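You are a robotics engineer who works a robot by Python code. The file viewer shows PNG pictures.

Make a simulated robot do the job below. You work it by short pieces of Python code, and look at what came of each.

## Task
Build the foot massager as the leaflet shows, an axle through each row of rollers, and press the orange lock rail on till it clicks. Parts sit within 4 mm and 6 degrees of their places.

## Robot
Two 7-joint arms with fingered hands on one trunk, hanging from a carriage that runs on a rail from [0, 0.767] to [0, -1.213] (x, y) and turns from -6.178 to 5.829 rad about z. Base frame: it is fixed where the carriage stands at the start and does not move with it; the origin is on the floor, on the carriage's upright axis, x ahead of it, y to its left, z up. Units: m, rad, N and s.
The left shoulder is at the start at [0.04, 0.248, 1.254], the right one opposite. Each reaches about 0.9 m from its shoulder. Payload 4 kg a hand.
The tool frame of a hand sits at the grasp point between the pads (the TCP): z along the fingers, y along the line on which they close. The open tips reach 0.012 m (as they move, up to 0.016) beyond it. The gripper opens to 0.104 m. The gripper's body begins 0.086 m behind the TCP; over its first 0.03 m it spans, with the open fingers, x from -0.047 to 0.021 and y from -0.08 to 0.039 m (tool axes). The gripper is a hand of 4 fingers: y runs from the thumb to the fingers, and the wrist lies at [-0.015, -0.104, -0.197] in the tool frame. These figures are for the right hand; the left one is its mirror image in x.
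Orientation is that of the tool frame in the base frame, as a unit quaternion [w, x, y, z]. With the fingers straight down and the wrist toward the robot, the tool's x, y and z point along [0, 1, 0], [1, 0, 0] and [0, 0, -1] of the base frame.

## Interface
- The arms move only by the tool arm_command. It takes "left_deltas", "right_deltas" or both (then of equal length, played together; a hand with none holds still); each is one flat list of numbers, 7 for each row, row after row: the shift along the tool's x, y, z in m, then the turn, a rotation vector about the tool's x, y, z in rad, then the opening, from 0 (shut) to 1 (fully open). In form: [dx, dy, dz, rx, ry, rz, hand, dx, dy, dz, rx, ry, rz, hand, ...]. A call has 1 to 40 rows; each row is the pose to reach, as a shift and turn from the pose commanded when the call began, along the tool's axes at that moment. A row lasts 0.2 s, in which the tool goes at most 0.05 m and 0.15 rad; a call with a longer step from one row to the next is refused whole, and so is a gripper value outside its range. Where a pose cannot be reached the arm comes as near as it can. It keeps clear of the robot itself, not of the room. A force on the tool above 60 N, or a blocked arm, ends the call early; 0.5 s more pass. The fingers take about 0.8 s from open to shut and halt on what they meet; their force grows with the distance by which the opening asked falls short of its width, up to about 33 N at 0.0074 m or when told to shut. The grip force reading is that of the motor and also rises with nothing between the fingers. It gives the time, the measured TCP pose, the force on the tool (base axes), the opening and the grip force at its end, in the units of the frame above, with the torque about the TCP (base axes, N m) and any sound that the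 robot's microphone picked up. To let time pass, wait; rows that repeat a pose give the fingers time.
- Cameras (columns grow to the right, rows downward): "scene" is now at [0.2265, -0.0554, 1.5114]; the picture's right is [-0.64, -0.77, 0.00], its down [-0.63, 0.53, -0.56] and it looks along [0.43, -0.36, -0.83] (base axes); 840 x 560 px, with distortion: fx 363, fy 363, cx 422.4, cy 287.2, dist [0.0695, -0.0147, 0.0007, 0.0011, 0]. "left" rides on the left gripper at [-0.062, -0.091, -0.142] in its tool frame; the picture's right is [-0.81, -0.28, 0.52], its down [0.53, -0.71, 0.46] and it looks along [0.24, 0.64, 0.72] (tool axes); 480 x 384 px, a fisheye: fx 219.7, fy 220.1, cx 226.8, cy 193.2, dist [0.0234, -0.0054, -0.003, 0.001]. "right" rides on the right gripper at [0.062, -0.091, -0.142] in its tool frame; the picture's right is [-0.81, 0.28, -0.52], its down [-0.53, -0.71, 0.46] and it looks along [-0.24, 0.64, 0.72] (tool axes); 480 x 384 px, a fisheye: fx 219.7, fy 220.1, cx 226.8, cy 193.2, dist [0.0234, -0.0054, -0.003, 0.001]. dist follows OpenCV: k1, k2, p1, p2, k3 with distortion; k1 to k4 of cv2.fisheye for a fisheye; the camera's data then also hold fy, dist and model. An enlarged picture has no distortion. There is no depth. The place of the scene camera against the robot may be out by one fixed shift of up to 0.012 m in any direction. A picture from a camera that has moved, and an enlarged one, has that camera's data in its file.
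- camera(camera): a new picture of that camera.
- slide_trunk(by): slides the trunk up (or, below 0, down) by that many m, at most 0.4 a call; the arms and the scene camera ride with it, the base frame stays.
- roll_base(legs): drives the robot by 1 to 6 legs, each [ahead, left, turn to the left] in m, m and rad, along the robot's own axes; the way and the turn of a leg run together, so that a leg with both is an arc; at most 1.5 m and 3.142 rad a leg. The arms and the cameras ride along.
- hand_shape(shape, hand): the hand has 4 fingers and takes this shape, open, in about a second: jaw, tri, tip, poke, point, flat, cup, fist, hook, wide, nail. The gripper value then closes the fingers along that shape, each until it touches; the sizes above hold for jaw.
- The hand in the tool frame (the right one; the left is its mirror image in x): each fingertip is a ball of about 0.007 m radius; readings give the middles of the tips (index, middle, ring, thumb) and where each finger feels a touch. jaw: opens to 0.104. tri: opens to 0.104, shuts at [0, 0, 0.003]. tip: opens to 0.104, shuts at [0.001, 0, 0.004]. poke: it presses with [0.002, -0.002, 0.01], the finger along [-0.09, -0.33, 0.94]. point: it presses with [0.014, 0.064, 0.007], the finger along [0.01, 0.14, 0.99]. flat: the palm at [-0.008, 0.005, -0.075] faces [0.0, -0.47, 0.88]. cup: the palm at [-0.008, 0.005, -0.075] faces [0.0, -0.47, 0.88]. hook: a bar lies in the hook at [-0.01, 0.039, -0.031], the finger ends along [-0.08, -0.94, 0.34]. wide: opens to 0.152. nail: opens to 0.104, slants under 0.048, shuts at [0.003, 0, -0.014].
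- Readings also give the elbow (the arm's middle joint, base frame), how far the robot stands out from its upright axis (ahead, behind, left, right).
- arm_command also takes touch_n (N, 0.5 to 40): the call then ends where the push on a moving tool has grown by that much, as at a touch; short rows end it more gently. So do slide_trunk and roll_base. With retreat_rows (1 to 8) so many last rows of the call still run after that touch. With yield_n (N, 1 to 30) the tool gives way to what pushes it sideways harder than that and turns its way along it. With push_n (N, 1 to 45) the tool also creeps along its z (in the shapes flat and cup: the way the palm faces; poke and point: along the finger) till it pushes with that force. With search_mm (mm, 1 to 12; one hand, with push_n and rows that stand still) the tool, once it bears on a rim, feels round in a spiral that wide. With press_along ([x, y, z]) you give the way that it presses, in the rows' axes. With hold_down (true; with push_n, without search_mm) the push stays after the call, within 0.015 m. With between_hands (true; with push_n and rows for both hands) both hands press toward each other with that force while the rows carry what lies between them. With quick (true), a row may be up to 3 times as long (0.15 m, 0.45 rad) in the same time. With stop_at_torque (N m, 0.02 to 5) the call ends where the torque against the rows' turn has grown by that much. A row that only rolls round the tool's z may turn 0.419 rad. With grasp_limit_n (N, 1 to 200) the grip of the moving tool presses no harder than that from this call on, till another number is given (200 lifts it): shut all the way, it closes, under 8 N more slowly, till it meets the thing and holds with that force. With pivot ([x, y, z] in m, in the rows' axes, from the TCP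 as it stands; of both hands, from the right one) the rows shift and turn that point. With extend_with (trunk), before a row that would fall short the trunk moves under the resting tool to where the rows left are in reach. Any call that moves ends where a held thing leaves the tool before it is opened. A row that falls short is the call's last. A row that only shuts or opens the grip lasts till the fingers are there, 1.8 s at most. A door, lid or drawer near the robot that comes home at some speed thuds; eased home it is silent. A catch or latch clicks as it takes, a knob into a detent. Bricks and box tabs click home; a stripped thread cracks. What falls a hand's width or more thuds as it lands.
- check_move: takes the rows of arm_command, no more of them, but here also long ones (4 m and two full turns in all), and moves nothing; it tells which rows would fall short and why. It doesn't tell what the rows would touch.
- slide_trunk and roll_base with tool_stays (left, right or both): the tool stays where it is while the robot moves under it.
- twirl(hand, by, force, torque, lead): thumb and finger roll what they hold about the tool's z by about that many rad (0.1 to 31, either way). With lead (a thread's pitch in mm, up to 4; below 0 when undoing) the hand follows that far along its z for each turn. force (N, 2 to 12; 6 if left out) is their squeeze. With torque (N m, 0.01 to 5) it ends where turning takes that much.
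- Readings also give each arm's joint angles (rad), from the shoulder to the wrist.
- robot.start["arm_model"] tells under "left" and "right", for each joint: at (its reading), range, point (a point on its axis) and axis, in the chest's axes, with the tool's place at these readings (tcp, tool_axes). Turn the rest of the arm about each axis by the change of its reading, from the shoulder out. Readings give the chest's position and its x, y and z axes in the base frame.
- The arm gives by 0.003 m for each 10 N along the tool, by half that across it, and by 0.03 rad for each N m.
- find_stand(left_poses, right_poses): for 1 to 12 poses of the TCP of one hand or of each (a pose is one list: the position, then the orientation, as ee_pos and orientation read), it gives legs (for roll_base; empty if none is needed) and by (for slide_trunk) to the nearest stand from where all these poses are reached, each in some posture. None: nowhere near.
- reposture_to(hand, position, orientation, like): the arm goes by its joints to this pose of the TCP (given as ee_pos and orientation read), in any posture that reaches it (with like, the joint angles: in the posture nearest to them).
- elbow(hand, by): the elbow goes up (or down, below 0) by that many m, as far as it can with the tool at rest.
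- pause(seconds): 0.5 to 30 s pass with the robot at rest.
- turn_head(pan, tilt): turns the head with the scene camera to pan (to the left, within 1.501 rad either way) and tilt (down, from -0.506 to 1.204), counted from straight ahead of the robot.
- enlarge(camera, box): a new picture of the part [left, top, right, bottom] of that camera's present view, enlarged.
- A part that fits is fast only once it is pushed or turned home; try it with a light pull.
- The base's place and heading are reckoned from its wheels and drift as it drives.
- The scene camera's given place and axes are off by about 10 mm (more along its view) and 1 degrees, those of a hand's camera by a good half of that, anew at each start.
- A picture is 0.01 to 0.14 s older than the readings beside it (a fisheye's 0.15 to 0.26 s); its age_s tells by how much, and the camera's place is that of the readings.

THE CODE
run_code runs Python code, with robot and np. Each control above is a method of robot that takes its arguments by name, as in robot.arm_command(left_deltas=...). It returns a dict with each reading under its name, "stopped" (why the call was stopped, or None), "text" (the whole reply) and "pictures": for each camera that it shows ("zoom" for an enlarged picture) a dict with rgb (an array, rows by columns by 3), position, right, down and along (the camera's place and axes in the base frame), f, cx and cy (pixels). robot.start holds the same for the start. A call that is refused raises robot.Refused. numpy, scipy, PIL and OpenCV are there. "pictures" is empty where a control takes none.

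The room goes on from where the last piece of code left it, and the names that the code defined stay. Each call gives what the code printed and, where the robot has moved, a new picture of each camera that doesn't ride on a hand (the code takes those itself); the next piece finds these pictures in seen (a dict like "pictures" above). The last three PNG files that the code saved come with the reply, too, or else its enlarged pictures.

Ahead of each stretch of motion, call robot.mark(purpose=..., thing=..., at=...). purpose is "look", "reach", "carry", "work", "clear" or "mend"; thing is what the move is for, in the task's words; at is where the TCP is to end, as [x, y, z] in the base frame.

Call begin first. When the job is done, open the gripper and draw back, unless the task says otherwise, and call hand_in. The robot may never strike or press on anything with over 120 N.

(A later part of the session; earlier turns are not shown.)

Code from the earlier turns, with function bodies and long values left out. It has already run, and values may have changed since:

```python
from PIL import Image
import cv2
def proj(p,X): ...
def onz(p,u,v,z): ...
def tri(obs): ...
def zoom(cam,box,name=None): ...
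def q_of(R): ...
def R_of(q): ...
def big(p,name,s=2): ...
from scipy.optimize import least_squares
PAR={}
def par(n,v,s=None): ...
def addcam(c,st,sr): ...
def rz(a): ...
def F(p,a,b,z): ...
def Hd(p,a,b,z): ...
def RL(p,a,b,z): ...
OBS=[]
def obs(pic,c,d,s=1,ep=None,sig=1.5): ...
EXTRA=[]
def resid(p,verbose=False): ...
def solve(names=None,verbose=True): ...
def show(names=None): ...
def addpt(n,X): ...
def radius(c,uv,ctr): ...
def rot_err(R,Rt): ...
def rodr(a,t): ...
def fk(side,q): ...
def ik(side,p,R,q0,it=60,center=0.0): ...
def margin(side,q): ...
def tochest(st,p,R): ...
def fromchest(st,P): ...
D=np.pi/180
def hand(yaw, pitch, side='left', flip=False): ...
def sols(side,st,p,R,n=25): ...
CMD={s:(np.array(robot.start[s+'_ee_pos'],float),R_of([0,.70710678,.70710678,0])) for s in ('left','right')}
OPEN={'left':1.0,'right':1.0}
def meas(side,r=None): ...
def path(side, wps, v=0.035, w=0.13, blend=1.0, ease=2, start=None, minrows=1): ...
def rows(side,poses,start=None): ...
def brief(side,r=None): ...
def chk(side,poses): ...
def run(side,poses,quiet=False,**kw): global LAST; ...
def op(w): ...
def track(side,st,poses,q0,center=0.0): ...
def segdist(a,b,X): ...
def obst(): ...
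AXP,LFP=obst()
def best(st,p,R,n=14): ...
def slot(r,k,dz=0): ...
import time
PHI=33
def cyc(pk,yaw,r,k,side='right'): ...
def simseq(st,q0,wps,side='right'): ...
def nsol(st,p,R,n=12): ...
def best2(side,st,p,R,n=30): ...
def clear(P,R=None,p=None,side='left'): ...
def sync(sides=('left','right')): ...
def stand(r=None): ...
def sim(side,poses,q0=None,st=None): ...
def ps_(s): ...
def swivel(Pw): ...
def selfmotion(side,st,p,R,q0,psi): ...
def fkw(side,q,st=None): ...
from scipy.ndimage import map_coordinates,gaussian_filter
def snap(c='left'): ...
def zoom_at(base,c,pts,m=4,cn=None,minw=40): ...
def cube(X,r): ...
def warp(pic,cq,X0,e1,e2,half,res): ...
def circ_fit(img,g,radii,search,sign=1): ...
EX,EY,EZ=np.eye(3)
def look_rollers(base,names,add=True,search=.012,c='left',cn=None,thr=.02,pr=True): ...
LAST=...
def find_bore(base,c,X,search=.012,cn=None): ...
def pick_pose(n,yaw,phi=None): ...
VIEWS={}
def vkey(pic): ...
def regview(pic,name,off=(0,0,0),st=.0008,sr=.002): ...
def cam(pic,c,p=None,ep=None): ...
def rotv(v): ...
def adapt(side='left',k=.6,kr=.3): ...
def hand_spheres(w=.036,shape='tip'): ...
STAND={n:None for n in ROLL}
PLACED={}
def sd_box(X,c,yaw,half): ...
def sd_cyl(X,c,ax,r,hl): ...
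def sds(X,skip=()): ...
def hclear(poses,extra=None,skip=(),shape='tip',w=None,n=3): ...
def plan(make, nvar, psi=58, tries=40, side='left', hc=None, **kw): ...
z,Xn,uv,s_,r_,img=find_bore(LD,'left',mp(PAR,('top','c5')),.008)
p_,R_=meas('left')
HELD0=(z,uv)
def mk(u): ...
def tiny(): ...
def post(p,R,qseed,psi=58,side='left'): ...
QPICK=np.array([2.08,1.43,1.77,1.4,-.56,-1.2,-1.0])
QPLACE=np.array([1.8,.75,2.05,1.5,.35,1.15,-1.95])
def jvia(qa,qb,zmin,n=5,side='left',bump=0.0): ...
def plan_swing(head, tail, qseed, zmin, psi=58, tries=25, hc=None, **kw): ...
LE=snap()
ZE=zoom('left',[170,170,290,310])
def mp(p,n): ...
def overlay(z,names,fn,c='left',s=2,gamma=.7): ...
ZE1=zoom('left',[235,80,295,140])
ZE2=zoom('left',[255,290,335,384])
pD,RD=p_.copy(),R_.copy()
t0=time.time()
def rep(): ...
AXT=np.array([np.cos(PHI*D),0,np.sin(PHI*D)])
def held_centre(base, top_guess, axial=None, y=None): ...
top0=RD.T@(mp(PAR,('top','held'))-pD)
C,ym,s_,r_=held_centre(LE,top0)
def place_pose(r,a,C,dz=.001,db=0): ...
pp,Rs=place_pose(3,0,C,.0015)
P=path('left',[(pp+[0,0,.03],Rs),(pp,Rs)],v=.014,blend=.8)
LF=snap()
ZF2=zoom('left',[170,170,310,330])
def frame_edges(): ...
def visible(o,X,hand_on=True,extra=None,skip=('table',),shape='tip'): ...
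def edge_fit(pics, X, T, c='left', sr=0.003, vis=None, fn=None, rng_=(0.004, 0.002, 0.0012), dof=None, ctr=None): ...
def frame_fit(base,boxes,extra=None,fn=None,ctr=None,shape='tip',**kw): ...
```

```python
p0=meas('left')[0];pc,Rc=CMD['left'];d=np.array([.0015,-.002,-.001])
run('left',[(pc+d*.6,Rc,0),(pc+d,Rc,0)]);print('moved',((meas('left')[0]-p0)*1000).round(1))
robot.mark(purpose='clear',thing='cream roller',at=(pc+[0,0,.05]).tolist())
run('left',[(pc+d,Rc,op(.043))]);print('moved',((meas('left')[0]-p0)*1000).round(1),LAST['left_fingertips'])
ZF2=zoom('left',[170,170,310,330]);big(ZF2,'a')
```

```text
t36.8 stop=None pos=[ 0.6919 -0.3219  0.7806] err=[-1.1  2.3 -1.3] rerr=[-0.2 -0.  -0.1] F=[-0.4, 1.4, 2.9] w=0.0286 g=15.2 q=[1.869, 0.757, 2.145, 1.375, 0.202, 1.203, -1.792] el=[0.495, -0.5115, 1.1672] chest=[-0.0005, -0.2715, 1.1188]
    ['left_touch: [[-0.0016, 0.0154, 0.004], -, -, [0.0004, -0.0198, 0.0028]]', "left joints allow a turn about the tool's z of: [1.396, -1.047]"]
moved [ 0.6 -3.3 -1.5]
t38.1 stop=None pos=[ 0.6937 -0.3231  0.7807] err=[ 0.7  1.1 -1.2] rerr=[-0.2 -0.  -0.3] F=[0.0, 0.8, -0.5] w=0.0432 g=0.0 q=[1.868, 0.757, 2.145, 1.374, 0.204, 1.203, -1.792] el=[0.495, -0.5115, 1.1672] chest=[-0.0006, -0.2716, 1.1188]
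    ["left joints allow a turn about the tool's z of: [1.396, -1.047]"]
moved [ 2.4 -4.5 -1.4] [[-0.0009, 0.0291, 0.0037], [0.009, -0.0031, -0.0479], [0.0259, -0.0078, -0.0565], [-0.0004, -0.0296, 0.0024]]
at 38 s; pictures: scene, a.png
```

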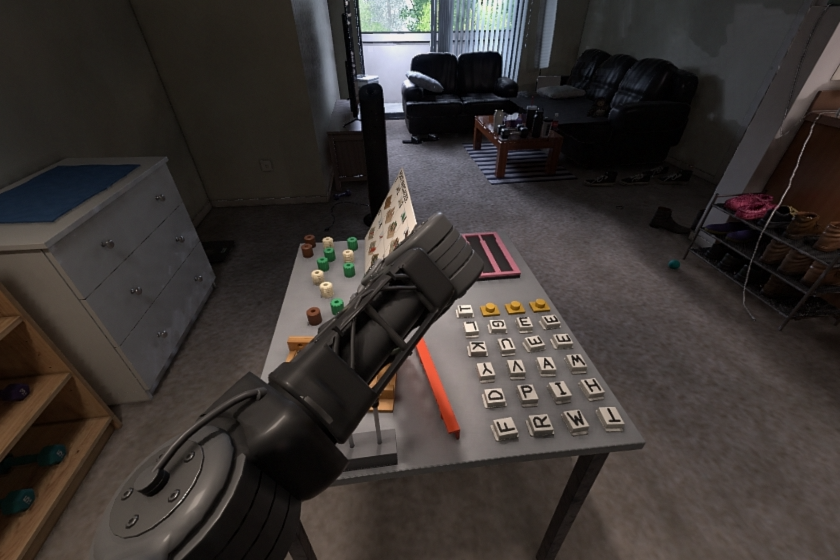

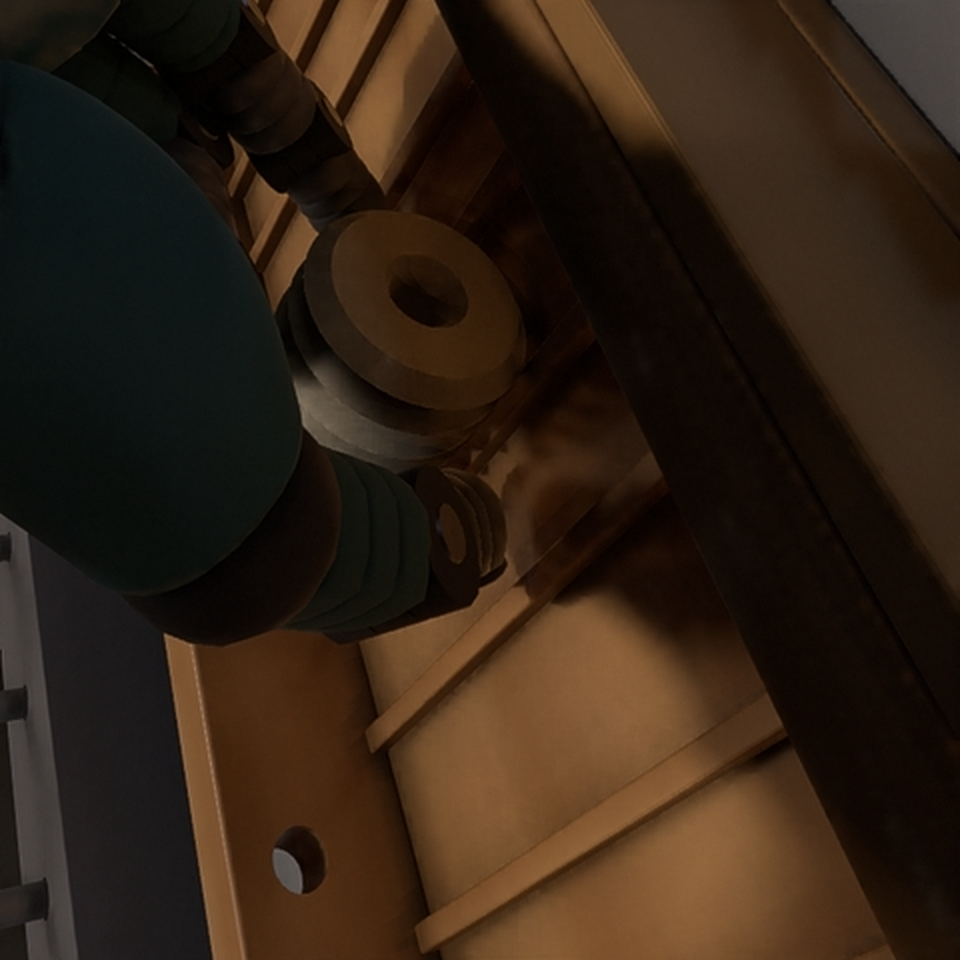

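```python
PLACED[(3,2)]=0.0
import re
def touches(side='left'):
    l=[x for x in LAST['text'].split('\n') if x.startswith(side+'_touch')]
    return [np.array(eval(m)) for m in re.findall(r'\[[-0-9., ]+\]',l[0])] if l else []
def hold(P,n=2): return list(P)+[P[-1]]*n
def choose_yaw(n,yaws=range(-90,-19,5),pref=-50,w=.056):
    out=[]
    for y in yaws:
        pk,R=pick_pose(n,y);pk=pk+.002*R[:,1]
        ps=[(pk-d*R[:,2]+[0,0,d*.25],R,op(w)) for d in (0,.015,.03,.05)]
        c=hclear(ps,skip=(n,'table'),w=w+.006,n=1)[0];wr=pk+R@np.array([.015,-.104,-.197]);st=stand();sh=fromchest(st,np.array([[.04,.2483,0]]))[0];d=np.linalg.norm(wr-sh)
        out.append((min(c[0],14)-abs(y-pref)*.08-max(0,d-.66)*1500,y,c,round(float(d),3)))
    out.sort(key=lambda o:-o[0]);print('yaw',out[0][1:]);return out[0][1]
NAMES={'c':'cream','g':'green','b':'brown'}
def go_pick(n,yaw=None,head=None,w=.056,psi=55,close=True):
    global GR
    yaw=choose_yaw(n,w=w) if yaw is None else yaw
    pk,Rp=pick_pose(n,yaw);pk=pk+.002*Rp[:,1];pc,Rc=CMD['left']
    if head is None: head=[(pc+[0,0,.025],Rc,None,.5),(pc+[0,0,.05],Rc)]
    tail=[(pk-.05*Rp[:,2]+[0,0,.02],Rp,op(w)),(pk-.025*Rp[:,2]+[0,0,.005],Rp,op(w),.6),(pk,Rp,op(w),.4)]
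    P=plan_swing(head,tail,QPICK,PAR['zt']+.085,psi=psi,hc=(12,4,5,{}))
    c=hclear(P[2:],skip=(n,));t=chk('left',P).split('\n')[0];print(c,t)
    if 'every' not in t or c[0][0]<0: return False
    robot.mark(purpose='reach',thing=NAMES[n[0]]+' roller',at=pk.tolist())
    if not run('left',hold(P,1),quiet=True): return False
    if close: return grip(n)
    brief('left');return True
def grip(n):
    global GR
    pc,Rc=CMD['left'];run('left',[(pc,Rc,0.0)],grasp_limit_n=15)
    p,R=meas('left');tt=touches()
    if len(tt)!=2 or not .024<LAST['left_width']<.036: print('!! odd grip');return False
    B=snap();X=mp(PAR,('top',n));X[:2]=(p+R@np.array([0,-.0024,.003]))[:2]
    z,Xn,uv,s,r,img=find_bore(B,'left',X,.008);cq=cam(z,'left');o=R.T@(cq['position']-p);T=R.T@(Xn-p);ym=(tt[0][1]+tt[1][1])/2
    T2=o+(T-o)*(ym-o[1])/(T[1]-o[1]);GR=dict(n=n,top=.65*T+.35*T2);STAND.pop(n)
    print('centre in tool by height',((T+.019*AXT)*1000).round(1),'by touch',((T2+.019*AXT)*1000).round(1),round(s,3));adapt(k=.5,kr=.5);return True
ok=go_pick('c4');print(ok);ZD=zoom('left',[170,170,290,310]);Image.fromarray(ZD['rgb']).save('a.png')
```

```text
yaw (-55, (10, 'b3', 0, 10), 0.631)
plan 5.71 [ 0.79  0.62 -1.    0.68 -0.  ] 24 rows psi 27 {'e': np.float64(0.0002), 'm': 0.44, 'c': 0.006, 'q': array([ 2.36,  1.52,  1.92,  0.94, -0.65, -0.67, -1.1 ]), 'el': array([ 0.57, -0.29,  1.1 ]), 'dq': 0.19}
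[(10, 'b3', 21, 10), (10, 'table', 21, 4), (15, 'c3', 21, 1)] every row is in reach
t45.0 stop=None pos=[ 0.9983 -0.2644  0.771 ] err=[-2.   0.9 -2.5] rerr=[ 0.1  0.1 -0. ] F=[0.8, -0.2, 0.2] w=0.0295 g=14.9 q=[2.302, 1.525, 1.974, 0.939, -0.646, -0.674, -1.096] el=[0.5727, -0.2946, 1.1011] chest=[0.0, -0.2718, 1.1177]
    ['left_touch: [[0.0013, 0.0163, 0.0029], -, -, [0.0001, -0.0182, 0.0031]]', "left joints allow a turn about the tool's z of: [0.698, -0.349]"]
centre in tool by height [-2.   1.   3.4] by touch [-3.  -1.   0.4] 0.056
True
at 45 s; pictures: scene, a.png
```

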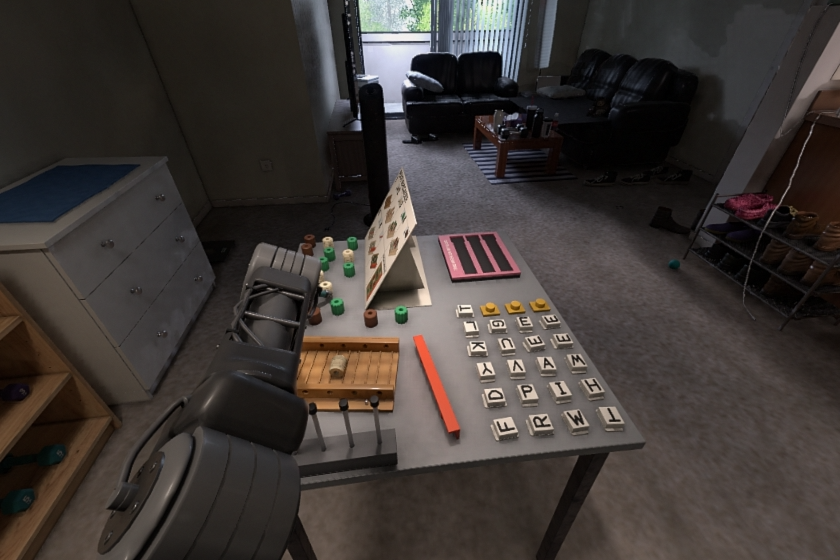

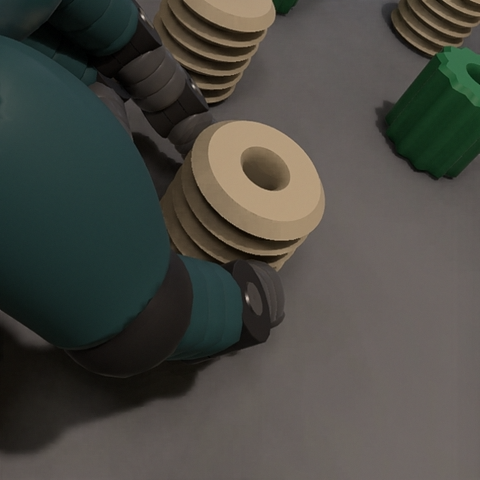

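```python
def ring_fit(z,X,e1,e2,r0,dr=.0008,c='left'):
    cq=cam(z,c);im=gaussian_filter(np.log(z['rgb'].astype(float).sum(2)+20),.8);X=np.array(X,float);th=np.linspace(0,2*np.pi,96,endpoint=False);r=r0
    for it in range(3):
        rs=r+np.linspace(-dr,dr,33);Pp=X+rs[None,:,None]*(np.cos(th)[:,None,None]*e1+np.sin(th)[:,None,None]*e2);uv=proj(cq,Pp.reshape(-1,3)).reshape(96,33,2)
        v=map_coordinates(im,[uv[...,1],uv[...,0]],order=1,mode='nearest');g=np.abs(np.gradient(v,axis=1));w=np.maximum(g-.7*g.max(1,keepdims=True),0);re_=(w*rs).sum(1)/np.maximum(w.sum(1),1e-9)
        A=np.c_[np.cos(th),np.sin(th),np.ones(96)];W0=np.minimum(g.max(1)/np.median(g.max(1)),1)**2;W=W0.copy()
        for k in range(8):
            s=np.linalg.lstsq(A*np.sqrt(W)[:,None],re_*np.sqrt(W),rcond=None)[0];res=re_-A@s;W=W0/(1+(res/.00008)**2)
        X=X+s[0]*e1+s[1]*e2;r=s[2];dr=max(dr*.6,.0004)
    return X,r,float(np.median(np.abs(res)))
B=snap();p,R=meas('left')
for n in ['held','c3','g4','g3','c2']:
    X=p+R@GR['top'] if n=='held' else mp(PAR,('top',n));X[2]=PAR['zt']+PAR['Hr']
    z,Xn,uv,s,r,img=find_bore(B,'left',X,.006);z=zoom_at(B,'left',cube(Xn,.016),m=0)
    o=[ring_fit(z,Xn,EX,EY,r0) for r0 in ((.0066,.0147) if n[0] in 'hc' else (.0066,))]
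    print(n,[(((a-X)[:2]*1000).round(1),round(b*1000,2),round(c*1000,2)) for a,b,c in o],round(float(np.linalg.norm(X-cam(z,'left')['position'])),3))
tiny()
```

```text
held [(array([ 0.8, -0.3]), np.float64(6.68), 0.02), (array([ 0.9, -0.2]), np.float64(15.01), 0.05)] 0.165
c3 [(array([1. , 0.4]), np.float64(6.65), 0.02), (array([1. , 0.4]), np.float64(15.04), 0.04)] 0.218
g4 [(array([0.7, 0.3]), np.float64(6.65), 0.02)] 0.259
g3 [(array([1.1, 0.3]), np.float64(6.61), 0.03)] 0.285
c2 [(array([1.2, 0.1]), np.float64(6.63), 0.04), (array([1.2, 0.1]), np.float64(15.08), 0.05)] 0.33
at 45 s; pictures: t.png
```

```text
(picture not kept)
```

```python
X=p+R@GR['top'];X[2]=PAR['zt']+PAR['Hr'];z,Xn,uv,s,r,img=find_bore(B,'left',X,.006);GR['top']=R.T@(Xn-p)
def grip(n):
    global GR
    pc,Rc=CMD['left'];run('left',[(pc,Rc,0.0)],grasp_limit_n=15)
    p,R=meas('left');tt=touches()
    if len(tt)!=2 or not .024<LAST['left_width']<.036: print('!! odd grip');return False
    B=snap();X=mp(PAR,('top',n));X[:2]=(p+R@np.array([0,-.001,.003]))[:2]
    z,Xn,uv,s,r,img=find_bore(B,'left',X,.008);Xn,rr,e=ring_fit(z,Xn,EX,EY,.00665);T=R.T@(Xn-p);GR=dict(n=n,top=T,r=rr);STAND.pop(n)
    print('centre in tool',((T+.019*AXT)*1000).round(1),'bore r',round(rr*1000,2),round(s,3));adapt(k=.5,kr=.5);return True
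def held_now(B):
    p,R=meas('left');X=p+R@GR['top'];z=zoom_at(B,'left',cube(X,.017),m=0);cq=cam(z,'left');e1=R@EY;e2=R@np.cross(AXT,EY)
    img,g=warp(z,cq,X,e1,e2,.015,.00015);s,a,b,r=circ_fit(img,g,[.0065,.0068],.005);Xn,rr,e=ring_fit(z,X+a*e1+b*e2,e1,e2,.00665)
    T=R.T@(Xn-p);print('held: shift',((T-GR['top'])*1000).round(1),'bore r',round(rr*1000,2),'score',round(s,3),round(e*1000,2))
    return (T if s>.015 else GR['top'])+.019*AXT
def rolsp(C): return np.array([[*(C+t*AXT),.018] for t in (-.008,0,.008)])
HOVER=.044
def carry(r,a,psi=55,hover=HOVER):
    C=GR['top']+.019*AXT;pc,Rc=CMD['left'];ph,Rs=place_pose(r,a,C,hover)
    P=plan_swing([(pc+[0,0,.02],Rc,None,.6),(pc+[0,0,.05],Rc)],[(ph+[0,0,.02],Rs),(ph,Rs,None,.5)],QPLACE,PAR['zt']+.09,psi=psi,hc=(15,3,2,dict(extra=rolsp(C),w=.036)))
    c=hclear(P[2:],extra=rolsp(C),w=.036);t=chk('left',P).split('\n')[0];print(c,t,'at seat',hclear([(place_pose(r,a,C,.001)[0],Rs,0)],w=.044))
    if 'every' not in t or c[0][0]<2: return False
    robot.mark(purpose='carry',thing=f"{NAMES[GR['n'][0]]} roller to row {r}",at=place_pose(r,a,C)[0].tolist())
    return run('left',hold(P,2))
BOXES=[[170,170,330,384],[200,60,340,220],[280,200,420,384],[290,40,440,220]]
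def where(C=None,fn=None):
    # held roller's centre in the frame's axes (a,b,z above the table), from one picture
    B=snap();C=held_now(B) if C is None else C;p,R=meas('left');x=frame_fit(B,BOXES,extra=np.array([[*C,.026]]),fn=fn)
    Xc=p+R@C;Xm=rotv(x[3:]).T@(Xc-x[:3]-p)+p;loc=rz(PAR['fyaw']).T@(Xm-F(PAR,0,0,0));print('roller at a,b,z',(loc*1000).round(1));return loc,C,x
if carry(5,.038): loc,C,x=where(fn='a')
```

```text
plan 7.05 [ 0.2   0.3  -0.56  0.07  0.12] 21 rows psi 30 {'e': np.float64(0.0001), 'm': 0.29, 'c': 0.015, 'q': array([ 2.03,  0.76,  2.28,  1.14, -0.02,  1.48, -1.56]), 'el': array([ 0.5, -0.5,  1.2]), 'dq': 0.17}
[(5, 'leaflet', 13, 13), (16, 'farwall', 18, 25), (34, 'c3', 1, 27)] every row is in reach at seat [(5, 'farwall', 0, 5), (11, 'base', 0, 4), (21, 'table', 0, 4)]
t49.8 stop=None pos=[ 0.7088 -0.4321  0.8267] err=[-0.7 -0.3 -1.9] rerr=[ 0.1 -0.   0. ] F=[1.3, 0.0, 0.5] w=0.029 g=15.4 q=[2.012, 0.757, 2.269, 1.14, -0.002, 1.484, -1.567] el=[0.4966, -0.5046, 1.1957] chest=[-0.0001, -0.272, 1.118]
    ['left_touch: [[0.0008, 0.016, 0.0029], -, -, [0.0008, -0.0192, 0.0035]]', "left joints allow a turn about the tool's z of: [1.571, -0.524]"]
held: shift [ 1.2 -3.2 -1.9] bore r 6.55 score 0.058 0.04
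frame seen at [ 1.  -1.1  1.5] mm, turn [-0.11 -0.04  0.06] sd [0.3 0.2 0.4] 372 pts, med 0.11
roller at a,b,z [  36.2 -106.7   71.6]
at 50 s; pictures: scene, a.png
```

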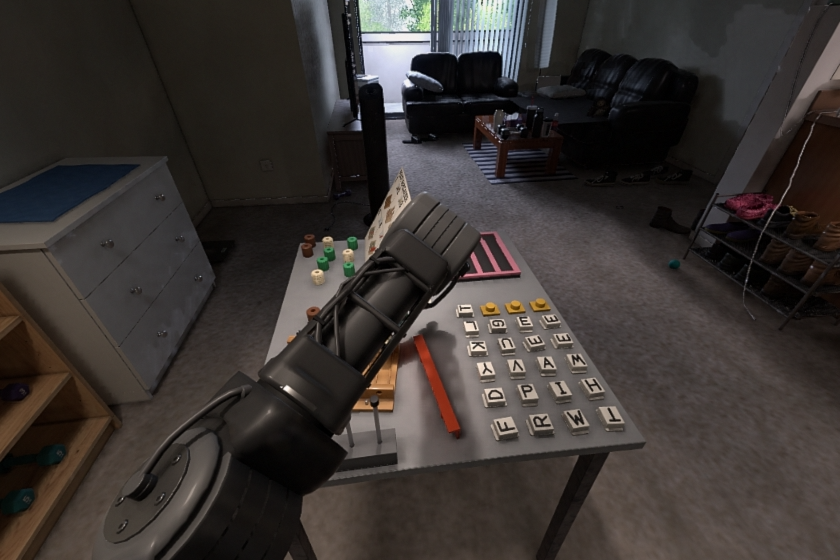

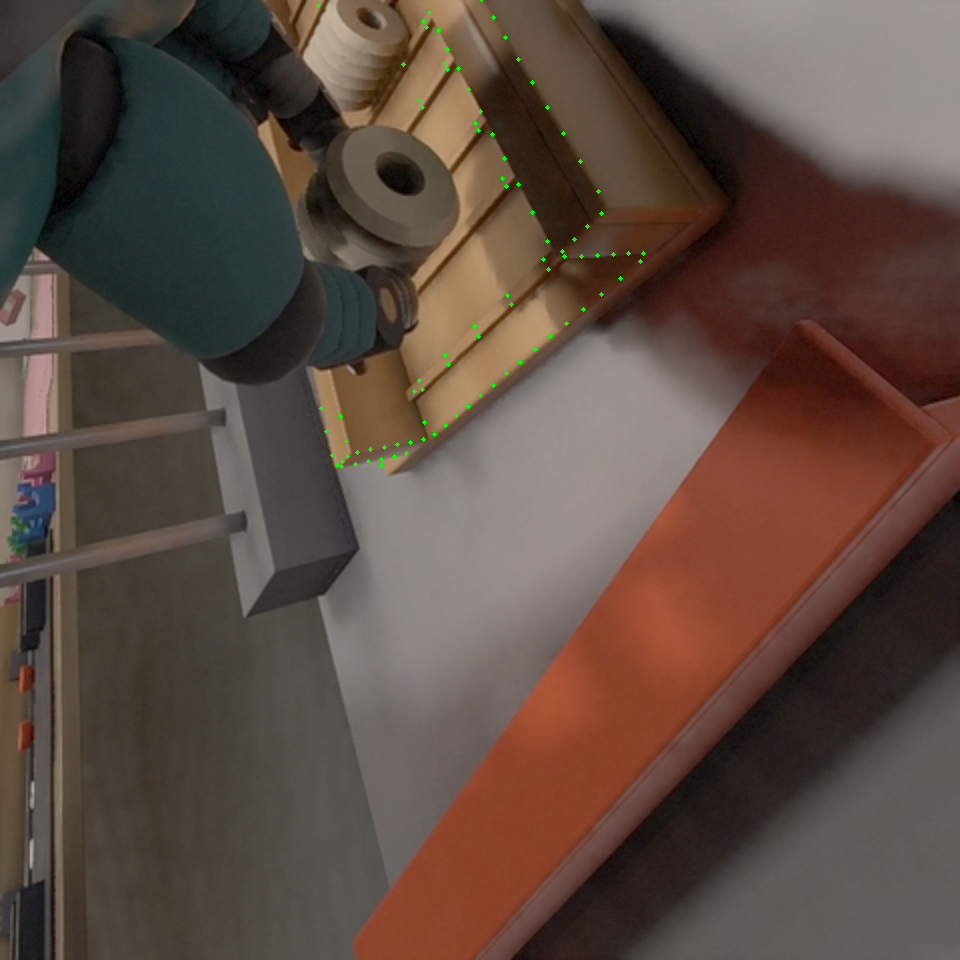

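```python
def circle3d(z,X,nrm,radii,c='left'):
    # full pose of concentric circles (known radii) seen in zoom z
    cq=cam(z,c);im=gaussian_filter(np.log(z['rgb'].astype(float).sum(2)+20),.8);X=np.array(X,float);nrm=np.array(nrm,float);th=np.linspace(0,2*np.pi,72,endpoint=False);n0=nrm.copy()
    for dr in (.0008,.0005,.0004):
        e1=np.cross(nrm,[.3,.5,.8]);e1/=np.linalg.norm(e1);e2=np.cross(nrm,e1);RAY=[];RR=[];W=[]
        for r in radii:
            rs=r+np.linspace(-dr,dr,33);dirs=np.cos(th)[:,None]*e1+np.sin(th)[:,None]*e2;uv=proj(cq,(X+rs[None,:,None]*dirs[:,None]).reshape(-1,3)).reshape(72,33,2)
            v=map_coordinates(im,[uv[...,1],uv[...,0]],order=1,mode='nearest');g=np.abs(np.gradient(v,axis=1));w=np.maximum(g-.7*g.max(1,keepdims=True),0);re_=(w*rs).sum(1)/np.maximum(w.sum(1),1e-9)
            RAY.append(X+re_[:,None]*dirs-cq['position']);RR.append(np.full(72,r));W.append(np.minimum(g.max(1)/np.median(g.max(1)),1))
        RAY=np.concatenate(RAY);RR=np.concatenate(RR);W=np.concatenate(W);o=cq['position']
        def f(x):
            n=nrm+x[3]*e1+x[4]*e2;n/=np.linalg.norm(n);Xc=X+x[:3];t=((Xc-o)@n)/(RAY@n)
            return np.r_[W*(np.linalg.norm(o+RAY*t[:,None]-Xc,axis=1)-RR)/.00006,(n-n0)/.1]
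        r=least_squares(f,np.zeros(5),loss='cauchy',x_scale=[.001]*3+[.01]*2);X=X+r.x[:3];nrm=nrm+r.x[3]*e1+r.x[4]*e2;nrm/=np.linalg.norm(nrm)
    return X,nrm,float(np.median(np.abs(r.fun))*.06)
B=snap();p,R=meas('left');X=p+R@(C-.019*AXT);z=zoom_at(B,'left',cube(X,.016),m=0)
print([ (round(ring_fit(z,X,R@EY,R@np.cross(AXT,EY),r0)[1]*1000,2)) for r0 in (.00665,.01504)])
Xc,nn,e=circle3d(z,X,-R@AXT,(.00665,.01504));print((R.T@(Xc-X)*1000).round(1),(R.T@nn).round(3),-AXT.round(3),e,'world axis',nn.round(3),rz(PAR['fyaw'])[:,0].round(3))
# the roller already lying in row 3
a_ax=rz(PAR['fyaw'])[:,0];X=F(PAR,.019,0,.0288)+x[:3];z2=zoom_at(B,'left',cube(X,.018),m=0);cq=cam(z2,'left')
img,g=warp(z2,cq,X,rz(PAR['fyaw'])[:,1],EZ,.016,.00015);s,a,b,r=circ_fit(img,g,[.0065,.0068],.006);X2=X+a*rz(PAR['fyaw'])[:,1]+b*EZ
Xc,nn,e=circle3d(z2,X2,a_ax,(.00665,.01504));print('row 3 face',(rz(PAR['fyaw']).T@(Xc-x[:3]-F(PAR,0,0,0))*1000).round(1),nn.round(3),e,s)
Image.fromarray(np.hstack([z['rgb'],z2['rgb']])).save('a.png')
```

```text
[np.float64(6.55), np.float64(14.78)]
[0.5 0.9 1.4] [-0.843  0.003 -0.538] [-0.839 -0.    -0.545] 0.019112908542405802 world axis [ 0.989 -0.148 -0.007] [ 0.989 -0.15   0.   ]
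row 3 face [18.9 -0.7 27.7] [ 0.988 -0.153  0.004] 0.02534697562836816 0.02952599612614004
at 50 s; pictures: a.png
```

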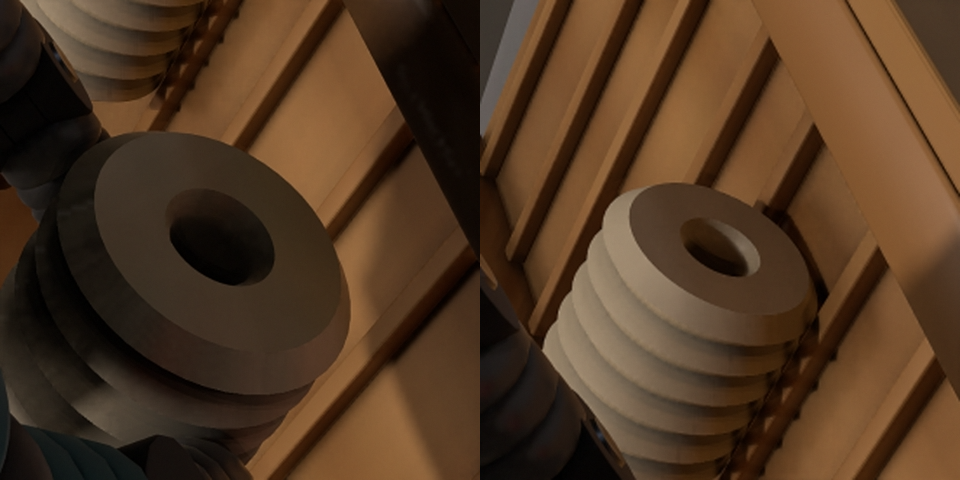

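```python
RADII={'c':(.00665,.01504),'g':(.00665,),'b':(.00665,)}
def held_now(B):
    p,R=meas('left');X=p+R@GR['top'];z=zoom_at(B,'left',cube(X,.017),m=0);cq=cam(z,'left');e1=R@EY;e2=R@np.cross(AXT,EY);o=cq['position']
    img,g=warp(z,cq,X,e1,e2,.017,.00015);s,a,b,r=circ_fit(img,g,[.0064,.0067],.007);Xn,rr,e=ring_fit(z,X+a*e1+b*e2,e1,e2,.00665)
    k=np.clip(.00665/rr,.975,1.025);X1=o+(Xn-o)*k;X2,nn,e2_=circle3d(z,X1,-R@AXT,RADII[GR['n'][0]]);tilt=np.degrees(np.arccos(np.clip(-nn@R@AXT,-1,1)))
    T=R.T@((X1+X2)/2-p);print('held: shift',((T-GR['top'])*1000).round(1),'bore r',round(rr*1000,2),'fits differ',round(float(np.linalg.norm(X1-X2))*1000,1),'tilt',round(tilt,1),'score',round(s,3))
    if s>.015 and np.linalg.norm(X1-X2)<.003: GR['top']=T
    return GR['top']+.019*AXT
def shift_by(loc,targets,v=.008,n_hold=2,**kw):
    # targets: list of (a,b,z) for the roller's centre; moves the commanded pose by the differences
    pc,Rc=CMD['left'];Rz=rz(PAR['fyaw']);P=path('left',[(pc+Rz@(np.array(t)-loc),Rc) for t in targets],v=v,blend=.6)
    return run('left',hold(P,n_hold),**kw)
loc,C,x=where()
b5=-2*PAR['P']
shift_by(loc,[(.0375,b5,.060),(.0378,b5,.040),(.039,b5,.031)])
loc,C,x=where(fn='a')
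```

```text
held: shift [ 1.8 -2.1 -0.2] bore r 6.55 fits differ 0.6 tilt 0.5 score 0.057
frame seen at [ 1.  -1.1  1.5] mm, turn [-0.11 -0.04  0.06] sd [0.3 0.2 0.4] 371 pts, med 0.11
roller at a,b,z [  34.8 -105.6   70.5]
t51.6 stop=None pos=[ 0.7135 -0.4305  0.7887] err=[-0.3  0.5 -0.4] rerr=[ 0.1 -0.   0. ] F=[0.2, 0.1, -0.4] w=0.029 g=15.0 q=[1.847, 0.799, 2.353, 1.045, 0.066, 1.468, -1.569] el=[0.5022, -0.5059, 1.157] chest=[-0.0013, -0.2714, 1.1226]
    ['left_touch: [[0.0011, 0.0167, 0.0029], -, -, [0.0, -0.019, 0.0027]]', "left joints allow a turn about the tool's z of: [1.571, -0.524]"]
held: shift [ 0.9 -1.7  5.7] bore r 6.49 fits differ 3.4 tilt 1.3 score 0.025
frame seen at [-0.7 -0.2  2. ] mm, turn [ 0.04 -0.01  0.06] sd [0.6 0.4 0.5] 168 pts, med 0.09
roller at a,b,z [  41.1 -104.    32. ]
at 52 s; pictures: scene, a.png
```

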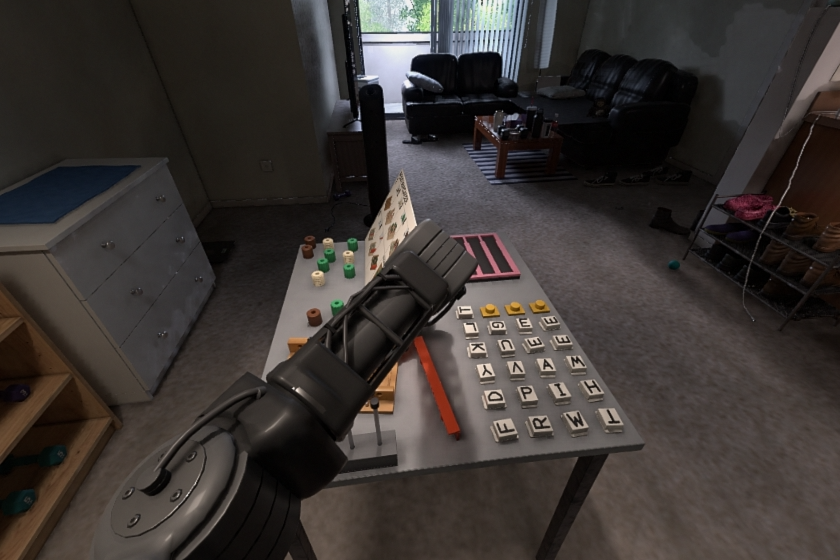

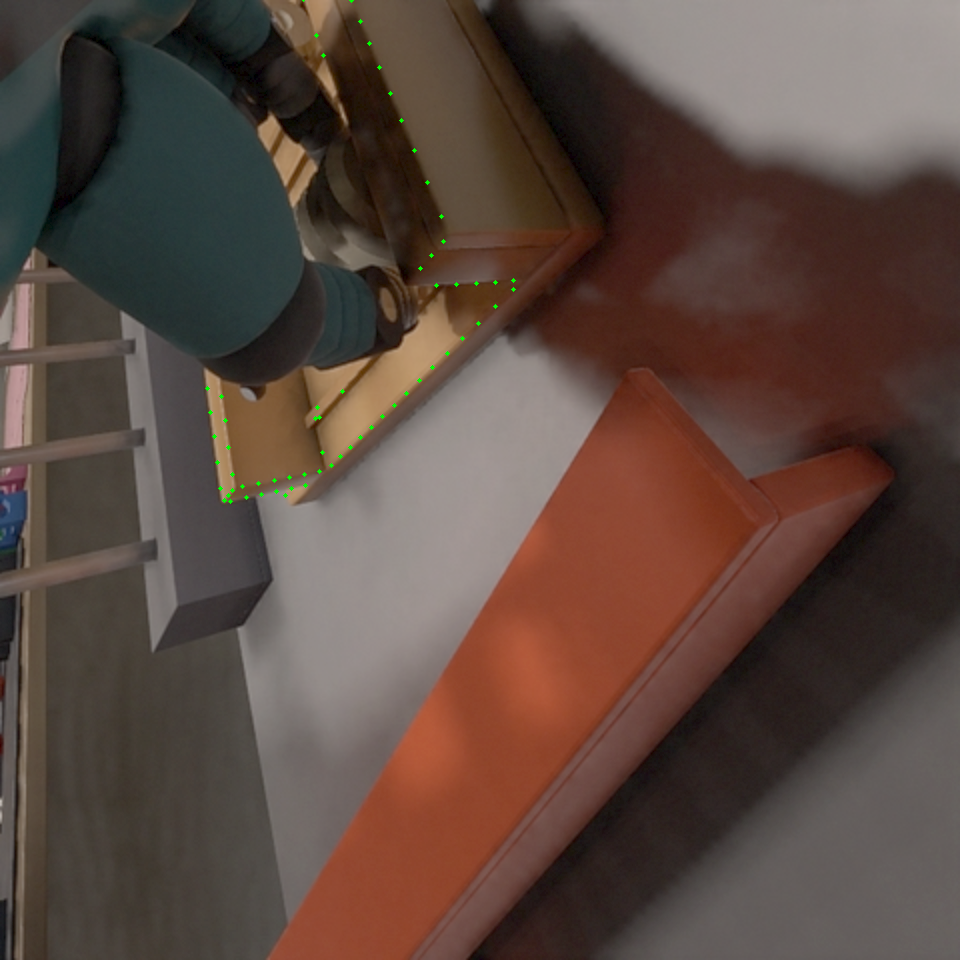

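```python
def release(r,k,a,w=.043):
    pc,Rc=CMD['left'];robot.mark(purpose='clear',thing=NAMES[GR['n'][0]]+' roller',at=(pc+[0,0,.05]).tolist())
    run('left',[(pc,Rc,op(w))],quiet=True);PLACED[(r,k)]=a;adapt(k=.4,kr=.4)
shift_by(loc,[(.0406,b5,.0288)],n_hold=1)
release(5,3,.0405)
def go_pick(n,yaw=None,head=None,w=.056,psi=55,close=True,need=8,dry=False):
    yaw=choose_yaw(n,w=w) if yaw is None else yaw
    pk,Rp=pick_pose(n,yaw);pk=pk+.002*Rp[:,1]+[0,0,.001];pc,Rc=CMD['left']
    if head is None: head=[(pc+[0,0,.025],Rc,None,.5),(pc+[0,0,.05],Rc)]
    tail=[(pk-.05*Rp[:,2]+[0,0,.02],Rp,op(w)),(pk-.025*Rp[:,2]+[0,0,.005],Rp,op(w),.6),(pk,Rp,op(w),.4)]
    P=plan_swing(head,tail,QPICK,PAR['zt']+.085,psi=psi,hc=(20,4,5,{}))
    c=hclear(P[2:],skip=(n,));c2=hclear(P[4:-5],skip=(n,),n=1);t=chk('left',P).split('\n')[0];print(c,c2,t)
    if dry or 'every' not in t or c[0][0]<2 or c2[0][0]<need: return False
    robot.mark(purpose='reach',thing=NAMES[n[0]]+' roller',at=pk.tolist())
    if not run('left',hold(P,1),quiet=True): return False
    if close: return grip(n)
    brief('left');return True
def plan_swing(head,tail,qseed,zmin,psi=58,tries=40,hc=None,**kw):
    Ph=path('left',head,**kw) if head else [(*CMD['left'],OPEN['left'])];qa=sim('left',Ph)['T'][-1][0];cache={}
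    def mk(u):
        key=round(u[0]*2)/2
        if key not in cache: cache[key]=post(tail[0][0],tail[0][1],qseed,psi+20*key)
        V=jvia(qa,cache[key],zmin);n=len(V);sn=[np.sin(np.pi*(i+1)/(n+1)) for i in range(n)]
        V=[(p+s*np.array([.04*u[4],.04*u[5],.02*abs(u[6])]),rotv(.2*u[1:4]*s)@R) for s,(p,R) in zip(sn,V)]
        return list(head)+V+list(tail)
    return plan(mk,7,psi=psi,tries=tries,hc=hc,**kw)
def clear(P,R=None,p=None,side='left'):
    sh,el,wr=P[1],P[3],P[5];X=np.r_[AXP,LFP];return min(segdist(sh,el,X)-.065,segdist(el,wr,X)-.055)
AXP,LFP=obst();LFP=LFP+[0,0,-.005]
ok=go_pick('c3',psi=50);print(ok);tiny()
```

```text
t52.5 stop=None pos=[ 0.7139 -0.43    0.7858] err=[ 0.6  1.1 -0.1] rerr=[ 0.1 -0.   0. ] F=[0.2, 0.1, -1.2] w=0.029 g=15.2 q=[1.822, 0.787, 2.339, 1.042, 0.103, 1.468, -1.587] el=[0.5022, -0.5094, 1.1529] chest=[0.0002, -0.2713, 1.1212]
    ['left_touch: [[-0.0002, 0.0165, 0.0027], -, -, [0.0005, -0.0189, 0.0026]]', "left joints allow a turn about the tool's z of: [1.571, -0.524]"]
yaw (-30, (11, 'b3', 0, 11), 0.669)
plan 3.91 [-0.36 -0.19 -0.49 -0.65 -0.36 -0.01 -0.14] 20 rows psi 8 {'e': np.float64(0.0003), 'm': 0.19, 'c': 0.054, 'q': array([ 2.77,  1.69,  1.81,  0.54,  0.41, -0.2 , -2.17]), 'el': array([ 0.57, -0.28,  1.06]), 'dq': 0.18}
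[(11, 'table', 17, 4), (12, 'b3', 17, 11), (23, 'leaflet', 3, 13)] [(23, 'leaflet', 1, 13)] every row is in reach
t59.9 stop=None pos=[ 1.0664 -0.233   0.7736] err=[-0.4  0.5 -0.9] rerr=[-0.2  0.  -0.2] F=[0.2, -1.3, -0.3] w=0.03 g=15.1 q=[2.784, 1.696, 1.805, 0.525, 0.403, -0.192, -2.159] el=[0.5673, -0.2775, 1.0535] chest=[0.0001, -0.2712, 1.1211]
    ['left_touch: [[0.0005, 0.0161, 0.0032], -, -, [0.0003, -0.0192, 0.0027]]', "left joints allow a turn about the tool's z of: [0.524, 0.0]"]
centre in tool [ 0.6 -2.2  4.2] bore r 6.75 0.056
True
at 60 s; pictures: scene, t.png
```

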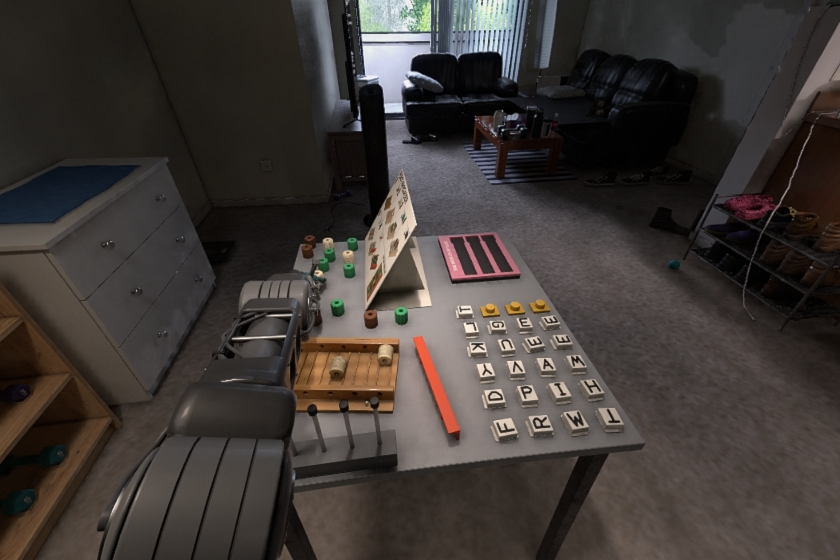

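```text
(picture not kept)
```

```python
def carry(r,a,psi=55,hover=HOVER,need=12):
    C=GR['top']+.019*AXT;C[1]=-.0015;pc,Rc=CMD['left'];ph,Rs=place_pose(r,a,C,hover)
    P=plan_swing([(pc+[0,0,.02],Rc,None,.6),(pc+[-.005,0,.05],Rc)],[(ph+[0,0,.02],Rs),(ph,Rs,None,.5)],QPLACE,PAR['zt']+.09,psi=psi,hc=(22,4,3,dict(extra=rolsp(C),w=.036)))
    c=hclear(P[2:],extra=rolsp(C),w=.036);c2=hclear(P[4:-3],extra=rolsp(C),w=.036,n=1);t=chk('left',P).split('\n')[0];print(c,c2,t,'at seat',hclear([(place_pose(r,a,C,.001)[0],Rs,0)],w=.044))
    if 'every' not in t or c[0][0]<2 or c2[0][0]<need: return False
    robot.mark(purpose='carry',thing=f"{NAMES[GR['n'][0]]} roller to row {r}",at=place_pose(r,a,C)[0].tolist())
    return run('left',hold(P,2))
def lower(r,k,a,a_desc,zend=.0295,tol=.0013,fn=None):
    b=(3-r)*PAR['P'];loc,C,x=where()
    if abs(loc[0]-a_desc)>.008 or abs(loc[1]-b)>.008: print('!! far off');return None
    ok=shift_by(loc,[(a_desc,b,min(loc[2]-.006,.066)),(a_desc,b,zend+.010),(a,b,zend)])
    loc,C,x=where(C,fn=fn);F_=np.array(LAST['left_wrist_force'])
    if not ok or np.linalg.norm(F_)>5: print('!! force',F_);return None
    if abs(loc[0]-a)>tol or abs(loc[1]-b)>.0016 or loc[2]>zend+.003:
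        shift_by(loc,[(a,b,min(zend,loc[2]))],n_hold=1);loc,C,x=where(C,fn=fn)
    return loc
if carry(5,-.037):
    loc=lower(5,1,-.0403,-.0375,fn='a')
    if loc is not None: release(5,1,loc[0])
```

```text
plan 1.29 [-0.15  0.02 -0.13  0.22 -0.68 -0.51  0.04] 19 rows psi 47 {'e': np.float64(0.0002), 'm': 0.22, 'c': 0.094, 'q': array([ 1.93,  0.47,  2.12,  1.51,  0.29,  1.33, -1.73]), 'el': array([ 0.43, -0.56,  1.2 ]), 'dq': 0.16}
[(16, 'nearwall', 16, 27), (27, 'r53', 12, 27), (29, 'farwall', 11, 27)] [(27, 'r53', 10, 27)] every row is in reach at seat [(10, 'base', 0, 4), (15, 'nearwall', 0, 4), (21, 'table', 0, 4)]
t64.3 stop=None pos=[ 0.638  -0.4179  0.8267] err=[-0.3  0.7 -1.1] rerr=[ 0.3  0.2 -0. ] F=[0.0, 0.0, 0.1] w=0.03 g=15.1 q=[2.005, 0.518, 2.159, 1.506, 0.187, 1.316, -1.658] el=[0.438, -0.5512, 1.2202] chest=[-0.0004, -0.2712, 1.1186]
    ['left_touch: [[-0.0009, 0.016, 0.0046], -, -, [-0.0007, -0.0183, 0.0028]]', "left joints allow a turn about the tool's z of: [1.571, -1.222]"]
held: shift [-1.4  3.4 -1.7] bore r 6.76 fits differ 0.9 tilt 2.3 score 0.057
frame seen at [ 1.2 -0.5  0.6] mm, turn [ 0.11  0.15 -0.04] sd [0.2 0.2 0.3] 658 pts, med 0.16
roller at a,b,z [ -36.5 -100.6   71.7]
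t66.2 stop=None pos=[ 0.6357 -0.4232  0.7845] err=[ 1.7 -1.7 -1.1] rerr=[ 0.3  0.2 -0. ] F=[1.2, 0.5, 2.5] w=0.03 g=15.1 q=[1.916, 0.555, 2.244, 1.461, 0.213, 1.278, -1.62] el=[0.4462, -0.5519, 1.1874] chest=[-0.0002, -0.271, 1.1186]
    ['left_touch: [[-0.001, 0.0158, 0.0044], -, -, [-0.0006, -0.019, 0.0026]]', "left joints allow a turn about the tool's z of: [1.571, -1.222]"]
frame seen at [ 1.  -0.5  0.8] mm, turn [-0.04 -0.13  0.07] sd [0.2 0.4 0.5] 314 pts, med 0.19
roller at a,b,z [ -37.9 -106.1   29.4]
t67.0 stop=None pos=[ 0.6345 -0.4205  0.7846] err=[ 2.6 -1.3 -1. ] rerr=[ 0.1 -0.1  0. ] F=[2.7, -0.3, -1.3] w=0.03 g=14.6 q=[1.922, 0.55, 2.243, 1.475, 0.213, 1.269, -1.621] el=[0.4474, -0.5547, 1.191] chest=[-0.0001, -0.2713, 1.1186]
    ['left_touch: [[-0.0006, 0.0161, 0.0042], -, -, [-0.0016, -0.0193, 0.0032]]', "left joints allow a turn about the tool's z of: [1.571, -1.222]"]
frame seen at [ 0.6 -1.4  0.7] mm, turn [-0.   -0.03 -0.02] sd [0.1 0.4 0.4] 325 pts, med 0.14
roller at a,b,z [ -39.1 -102.7   29.6]
at 68 s; pictures: scene, a.png
```

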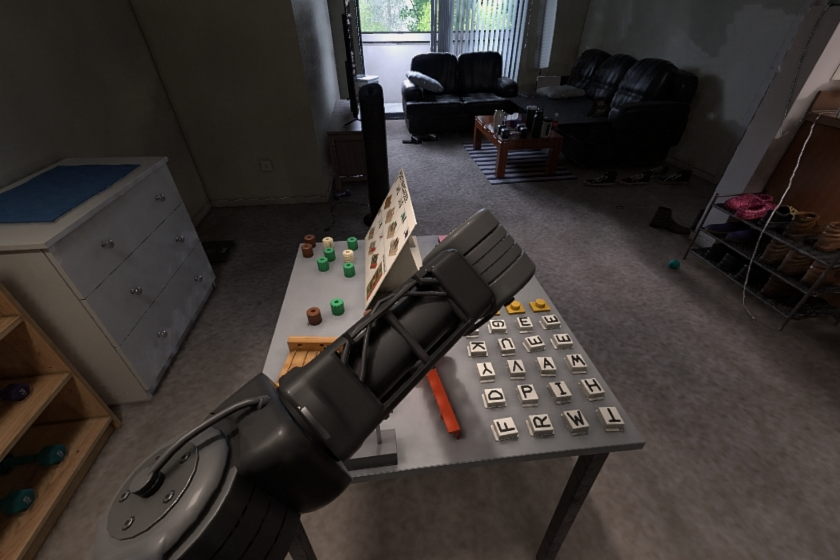

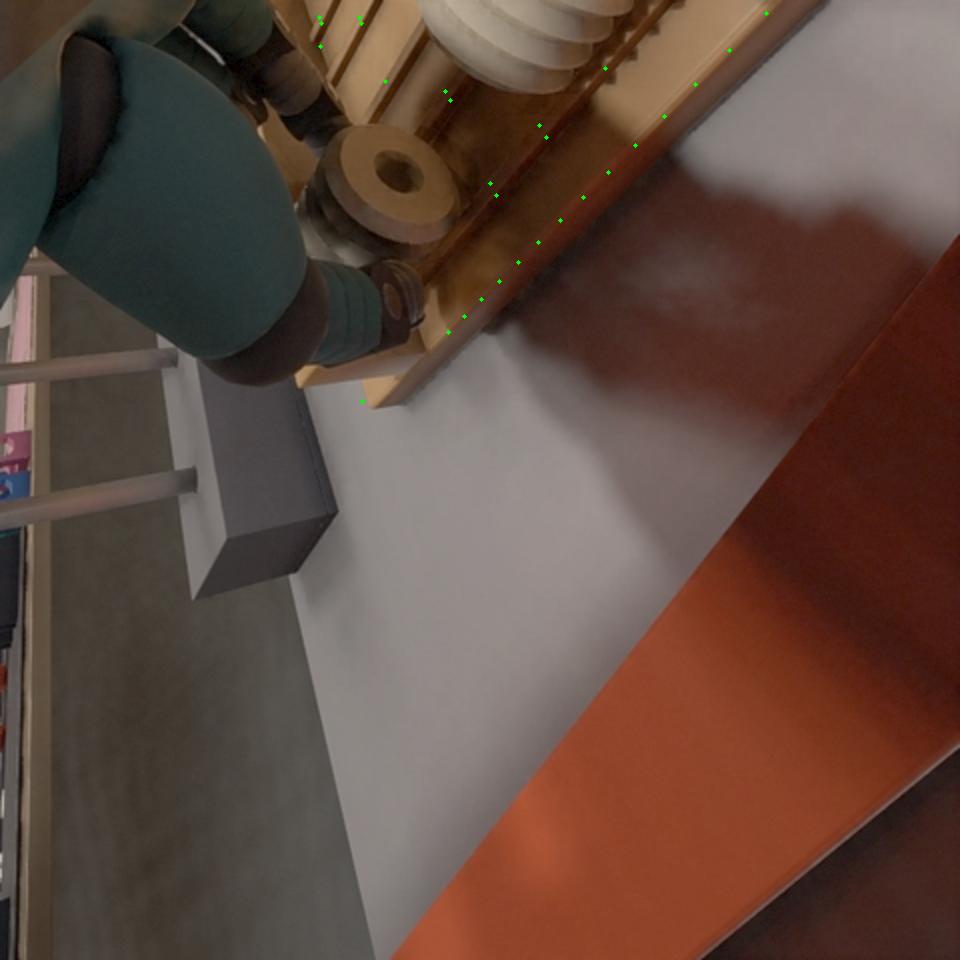

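```python
pc,Rc=CMD['left'];ryaw=PAR['ryaw']/D;pg=RL(PAR,0,0,PAR['rH']-.003)
wp=[(pc+[0,0,.025],Rc,None,.5),(pc+[0,0,.06],Rc),([.645,-.47,.885],hand(-25,105),op(.08))]
P=path('left',wp);print(ps_(sim('left',P)),hclear(P[2:]))
Rg=hand(ryaw+180,90)
P2=path('left',[([.65,-.50,.885],hand(-95,92)),(pg+[0,0,.08],Rg),(pg,Rg)],start=P[-1]);s=sim('left',P+P2);print(ps_(s),hclear(P2,shape='tri',skip=('rail',)),chk('left',P+P2).split('\n')[0])
robot.mark(purpose='reach',thing='orange lock rail',at=pg.tolist())
run('left',P);adapt(k=.4)
LAST=robot.hand_shape(shape='tri',hand='left');OPEN['left']=1.0
B=snap();big(B,'a')
x=frame_fit(B,BOXES,shape='tri')
def placed_face(B,x,r,a,typ='c'):
    Rz=rz(PAR['fyaw']);X=F(PAR,a+.019,(3-r)*PAR['P'],.0285)+x[:3];z2=zoom_at(B,'left',cube(X,.018),m=0);cq=cam(z2,'left')
    img,g=warp(z2,cq,X,Rz[:,1],EZ,.016,.00015);s,a_,b_,r_=circ_fit(img,g,[.0065,.0068],.006);Xc,nn,e=circle3d(z2,X+a_*Rz[:,1]+b_*EZ,Rz[:,0],RADII[typ])
    return (Rz.T@(Xc-x[:3]-F(PAR,0,0,0))*1000-[19,0,0]).round(1),round(s,3),round(e,3)
print(placed_face(B,x,5,-.039),placed_face(B,x,3,0))
ZRa=zoom_at(B,'left',[RL(PAR,a,b,z) for a in (.03,.135) for b in (-.012,.012) for z in (0,.033)]);big(ZRa,'b')
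```

```text
{'e': np.float64(0.0002), 'm': 0.34, 'c': 0.136, 'q': array([ 2.15,  0.18,  2.09,  1.77,  0.17,  0.99, -1.66]), 'el': array([ 0.34, -0.57,  1.28]), 'dq': 0.09} [(24, 'r51', 0, 0), (26, 'nearwall', 0, 4), (53, 'base', 0, 4)]
{'e': np.float64(0.0002), 'm': 0.0, 'c': 0.1, 'q': array([ 2.95,  0.86,  2.02,  2.  , -1.58, -0.44, -2.67]), 'el': array([ 0.51, -0.35,  1.3 ]), 'dq': 0.26} [(17, 'table', 23, 4), (27, 'nearwall', 23, 5), (34, 'base', 23, 4)] every row is in reach
t70.4 stop=None pos=[ 0.6444 -0.4717  0.8864] err=[-0.6 -1.7  1.4] rerr=[ 0.3 -0.2 -0.1] F=[-0.7, -0.3, -0.1] w=0.0795 g=0.1 q=[2.138, 0.175, 2.086, 1.772, 0.173, 0.995, -1.658] el=[0.3391, -0.5747, 1.2749] chest=[-0.0005, -0.2712, 1.1186]
    ["left joints allow a turn about the tool's z of: [1.396, -5.411]"]
frame seen at [ 0.4 -0.8  1.8] mm, turn [-0.12 -0.   -0.03] sd [0.2 0.2 0.3] 737 pts, med 0.1
(array([ -41.2, -104. ,   26.2]), 0.02, 0.047) (array([-0.7,  9.5, 29. ]), 0.012, 0.079)
at 71 s; pictures: scene, a.png, b.png
```

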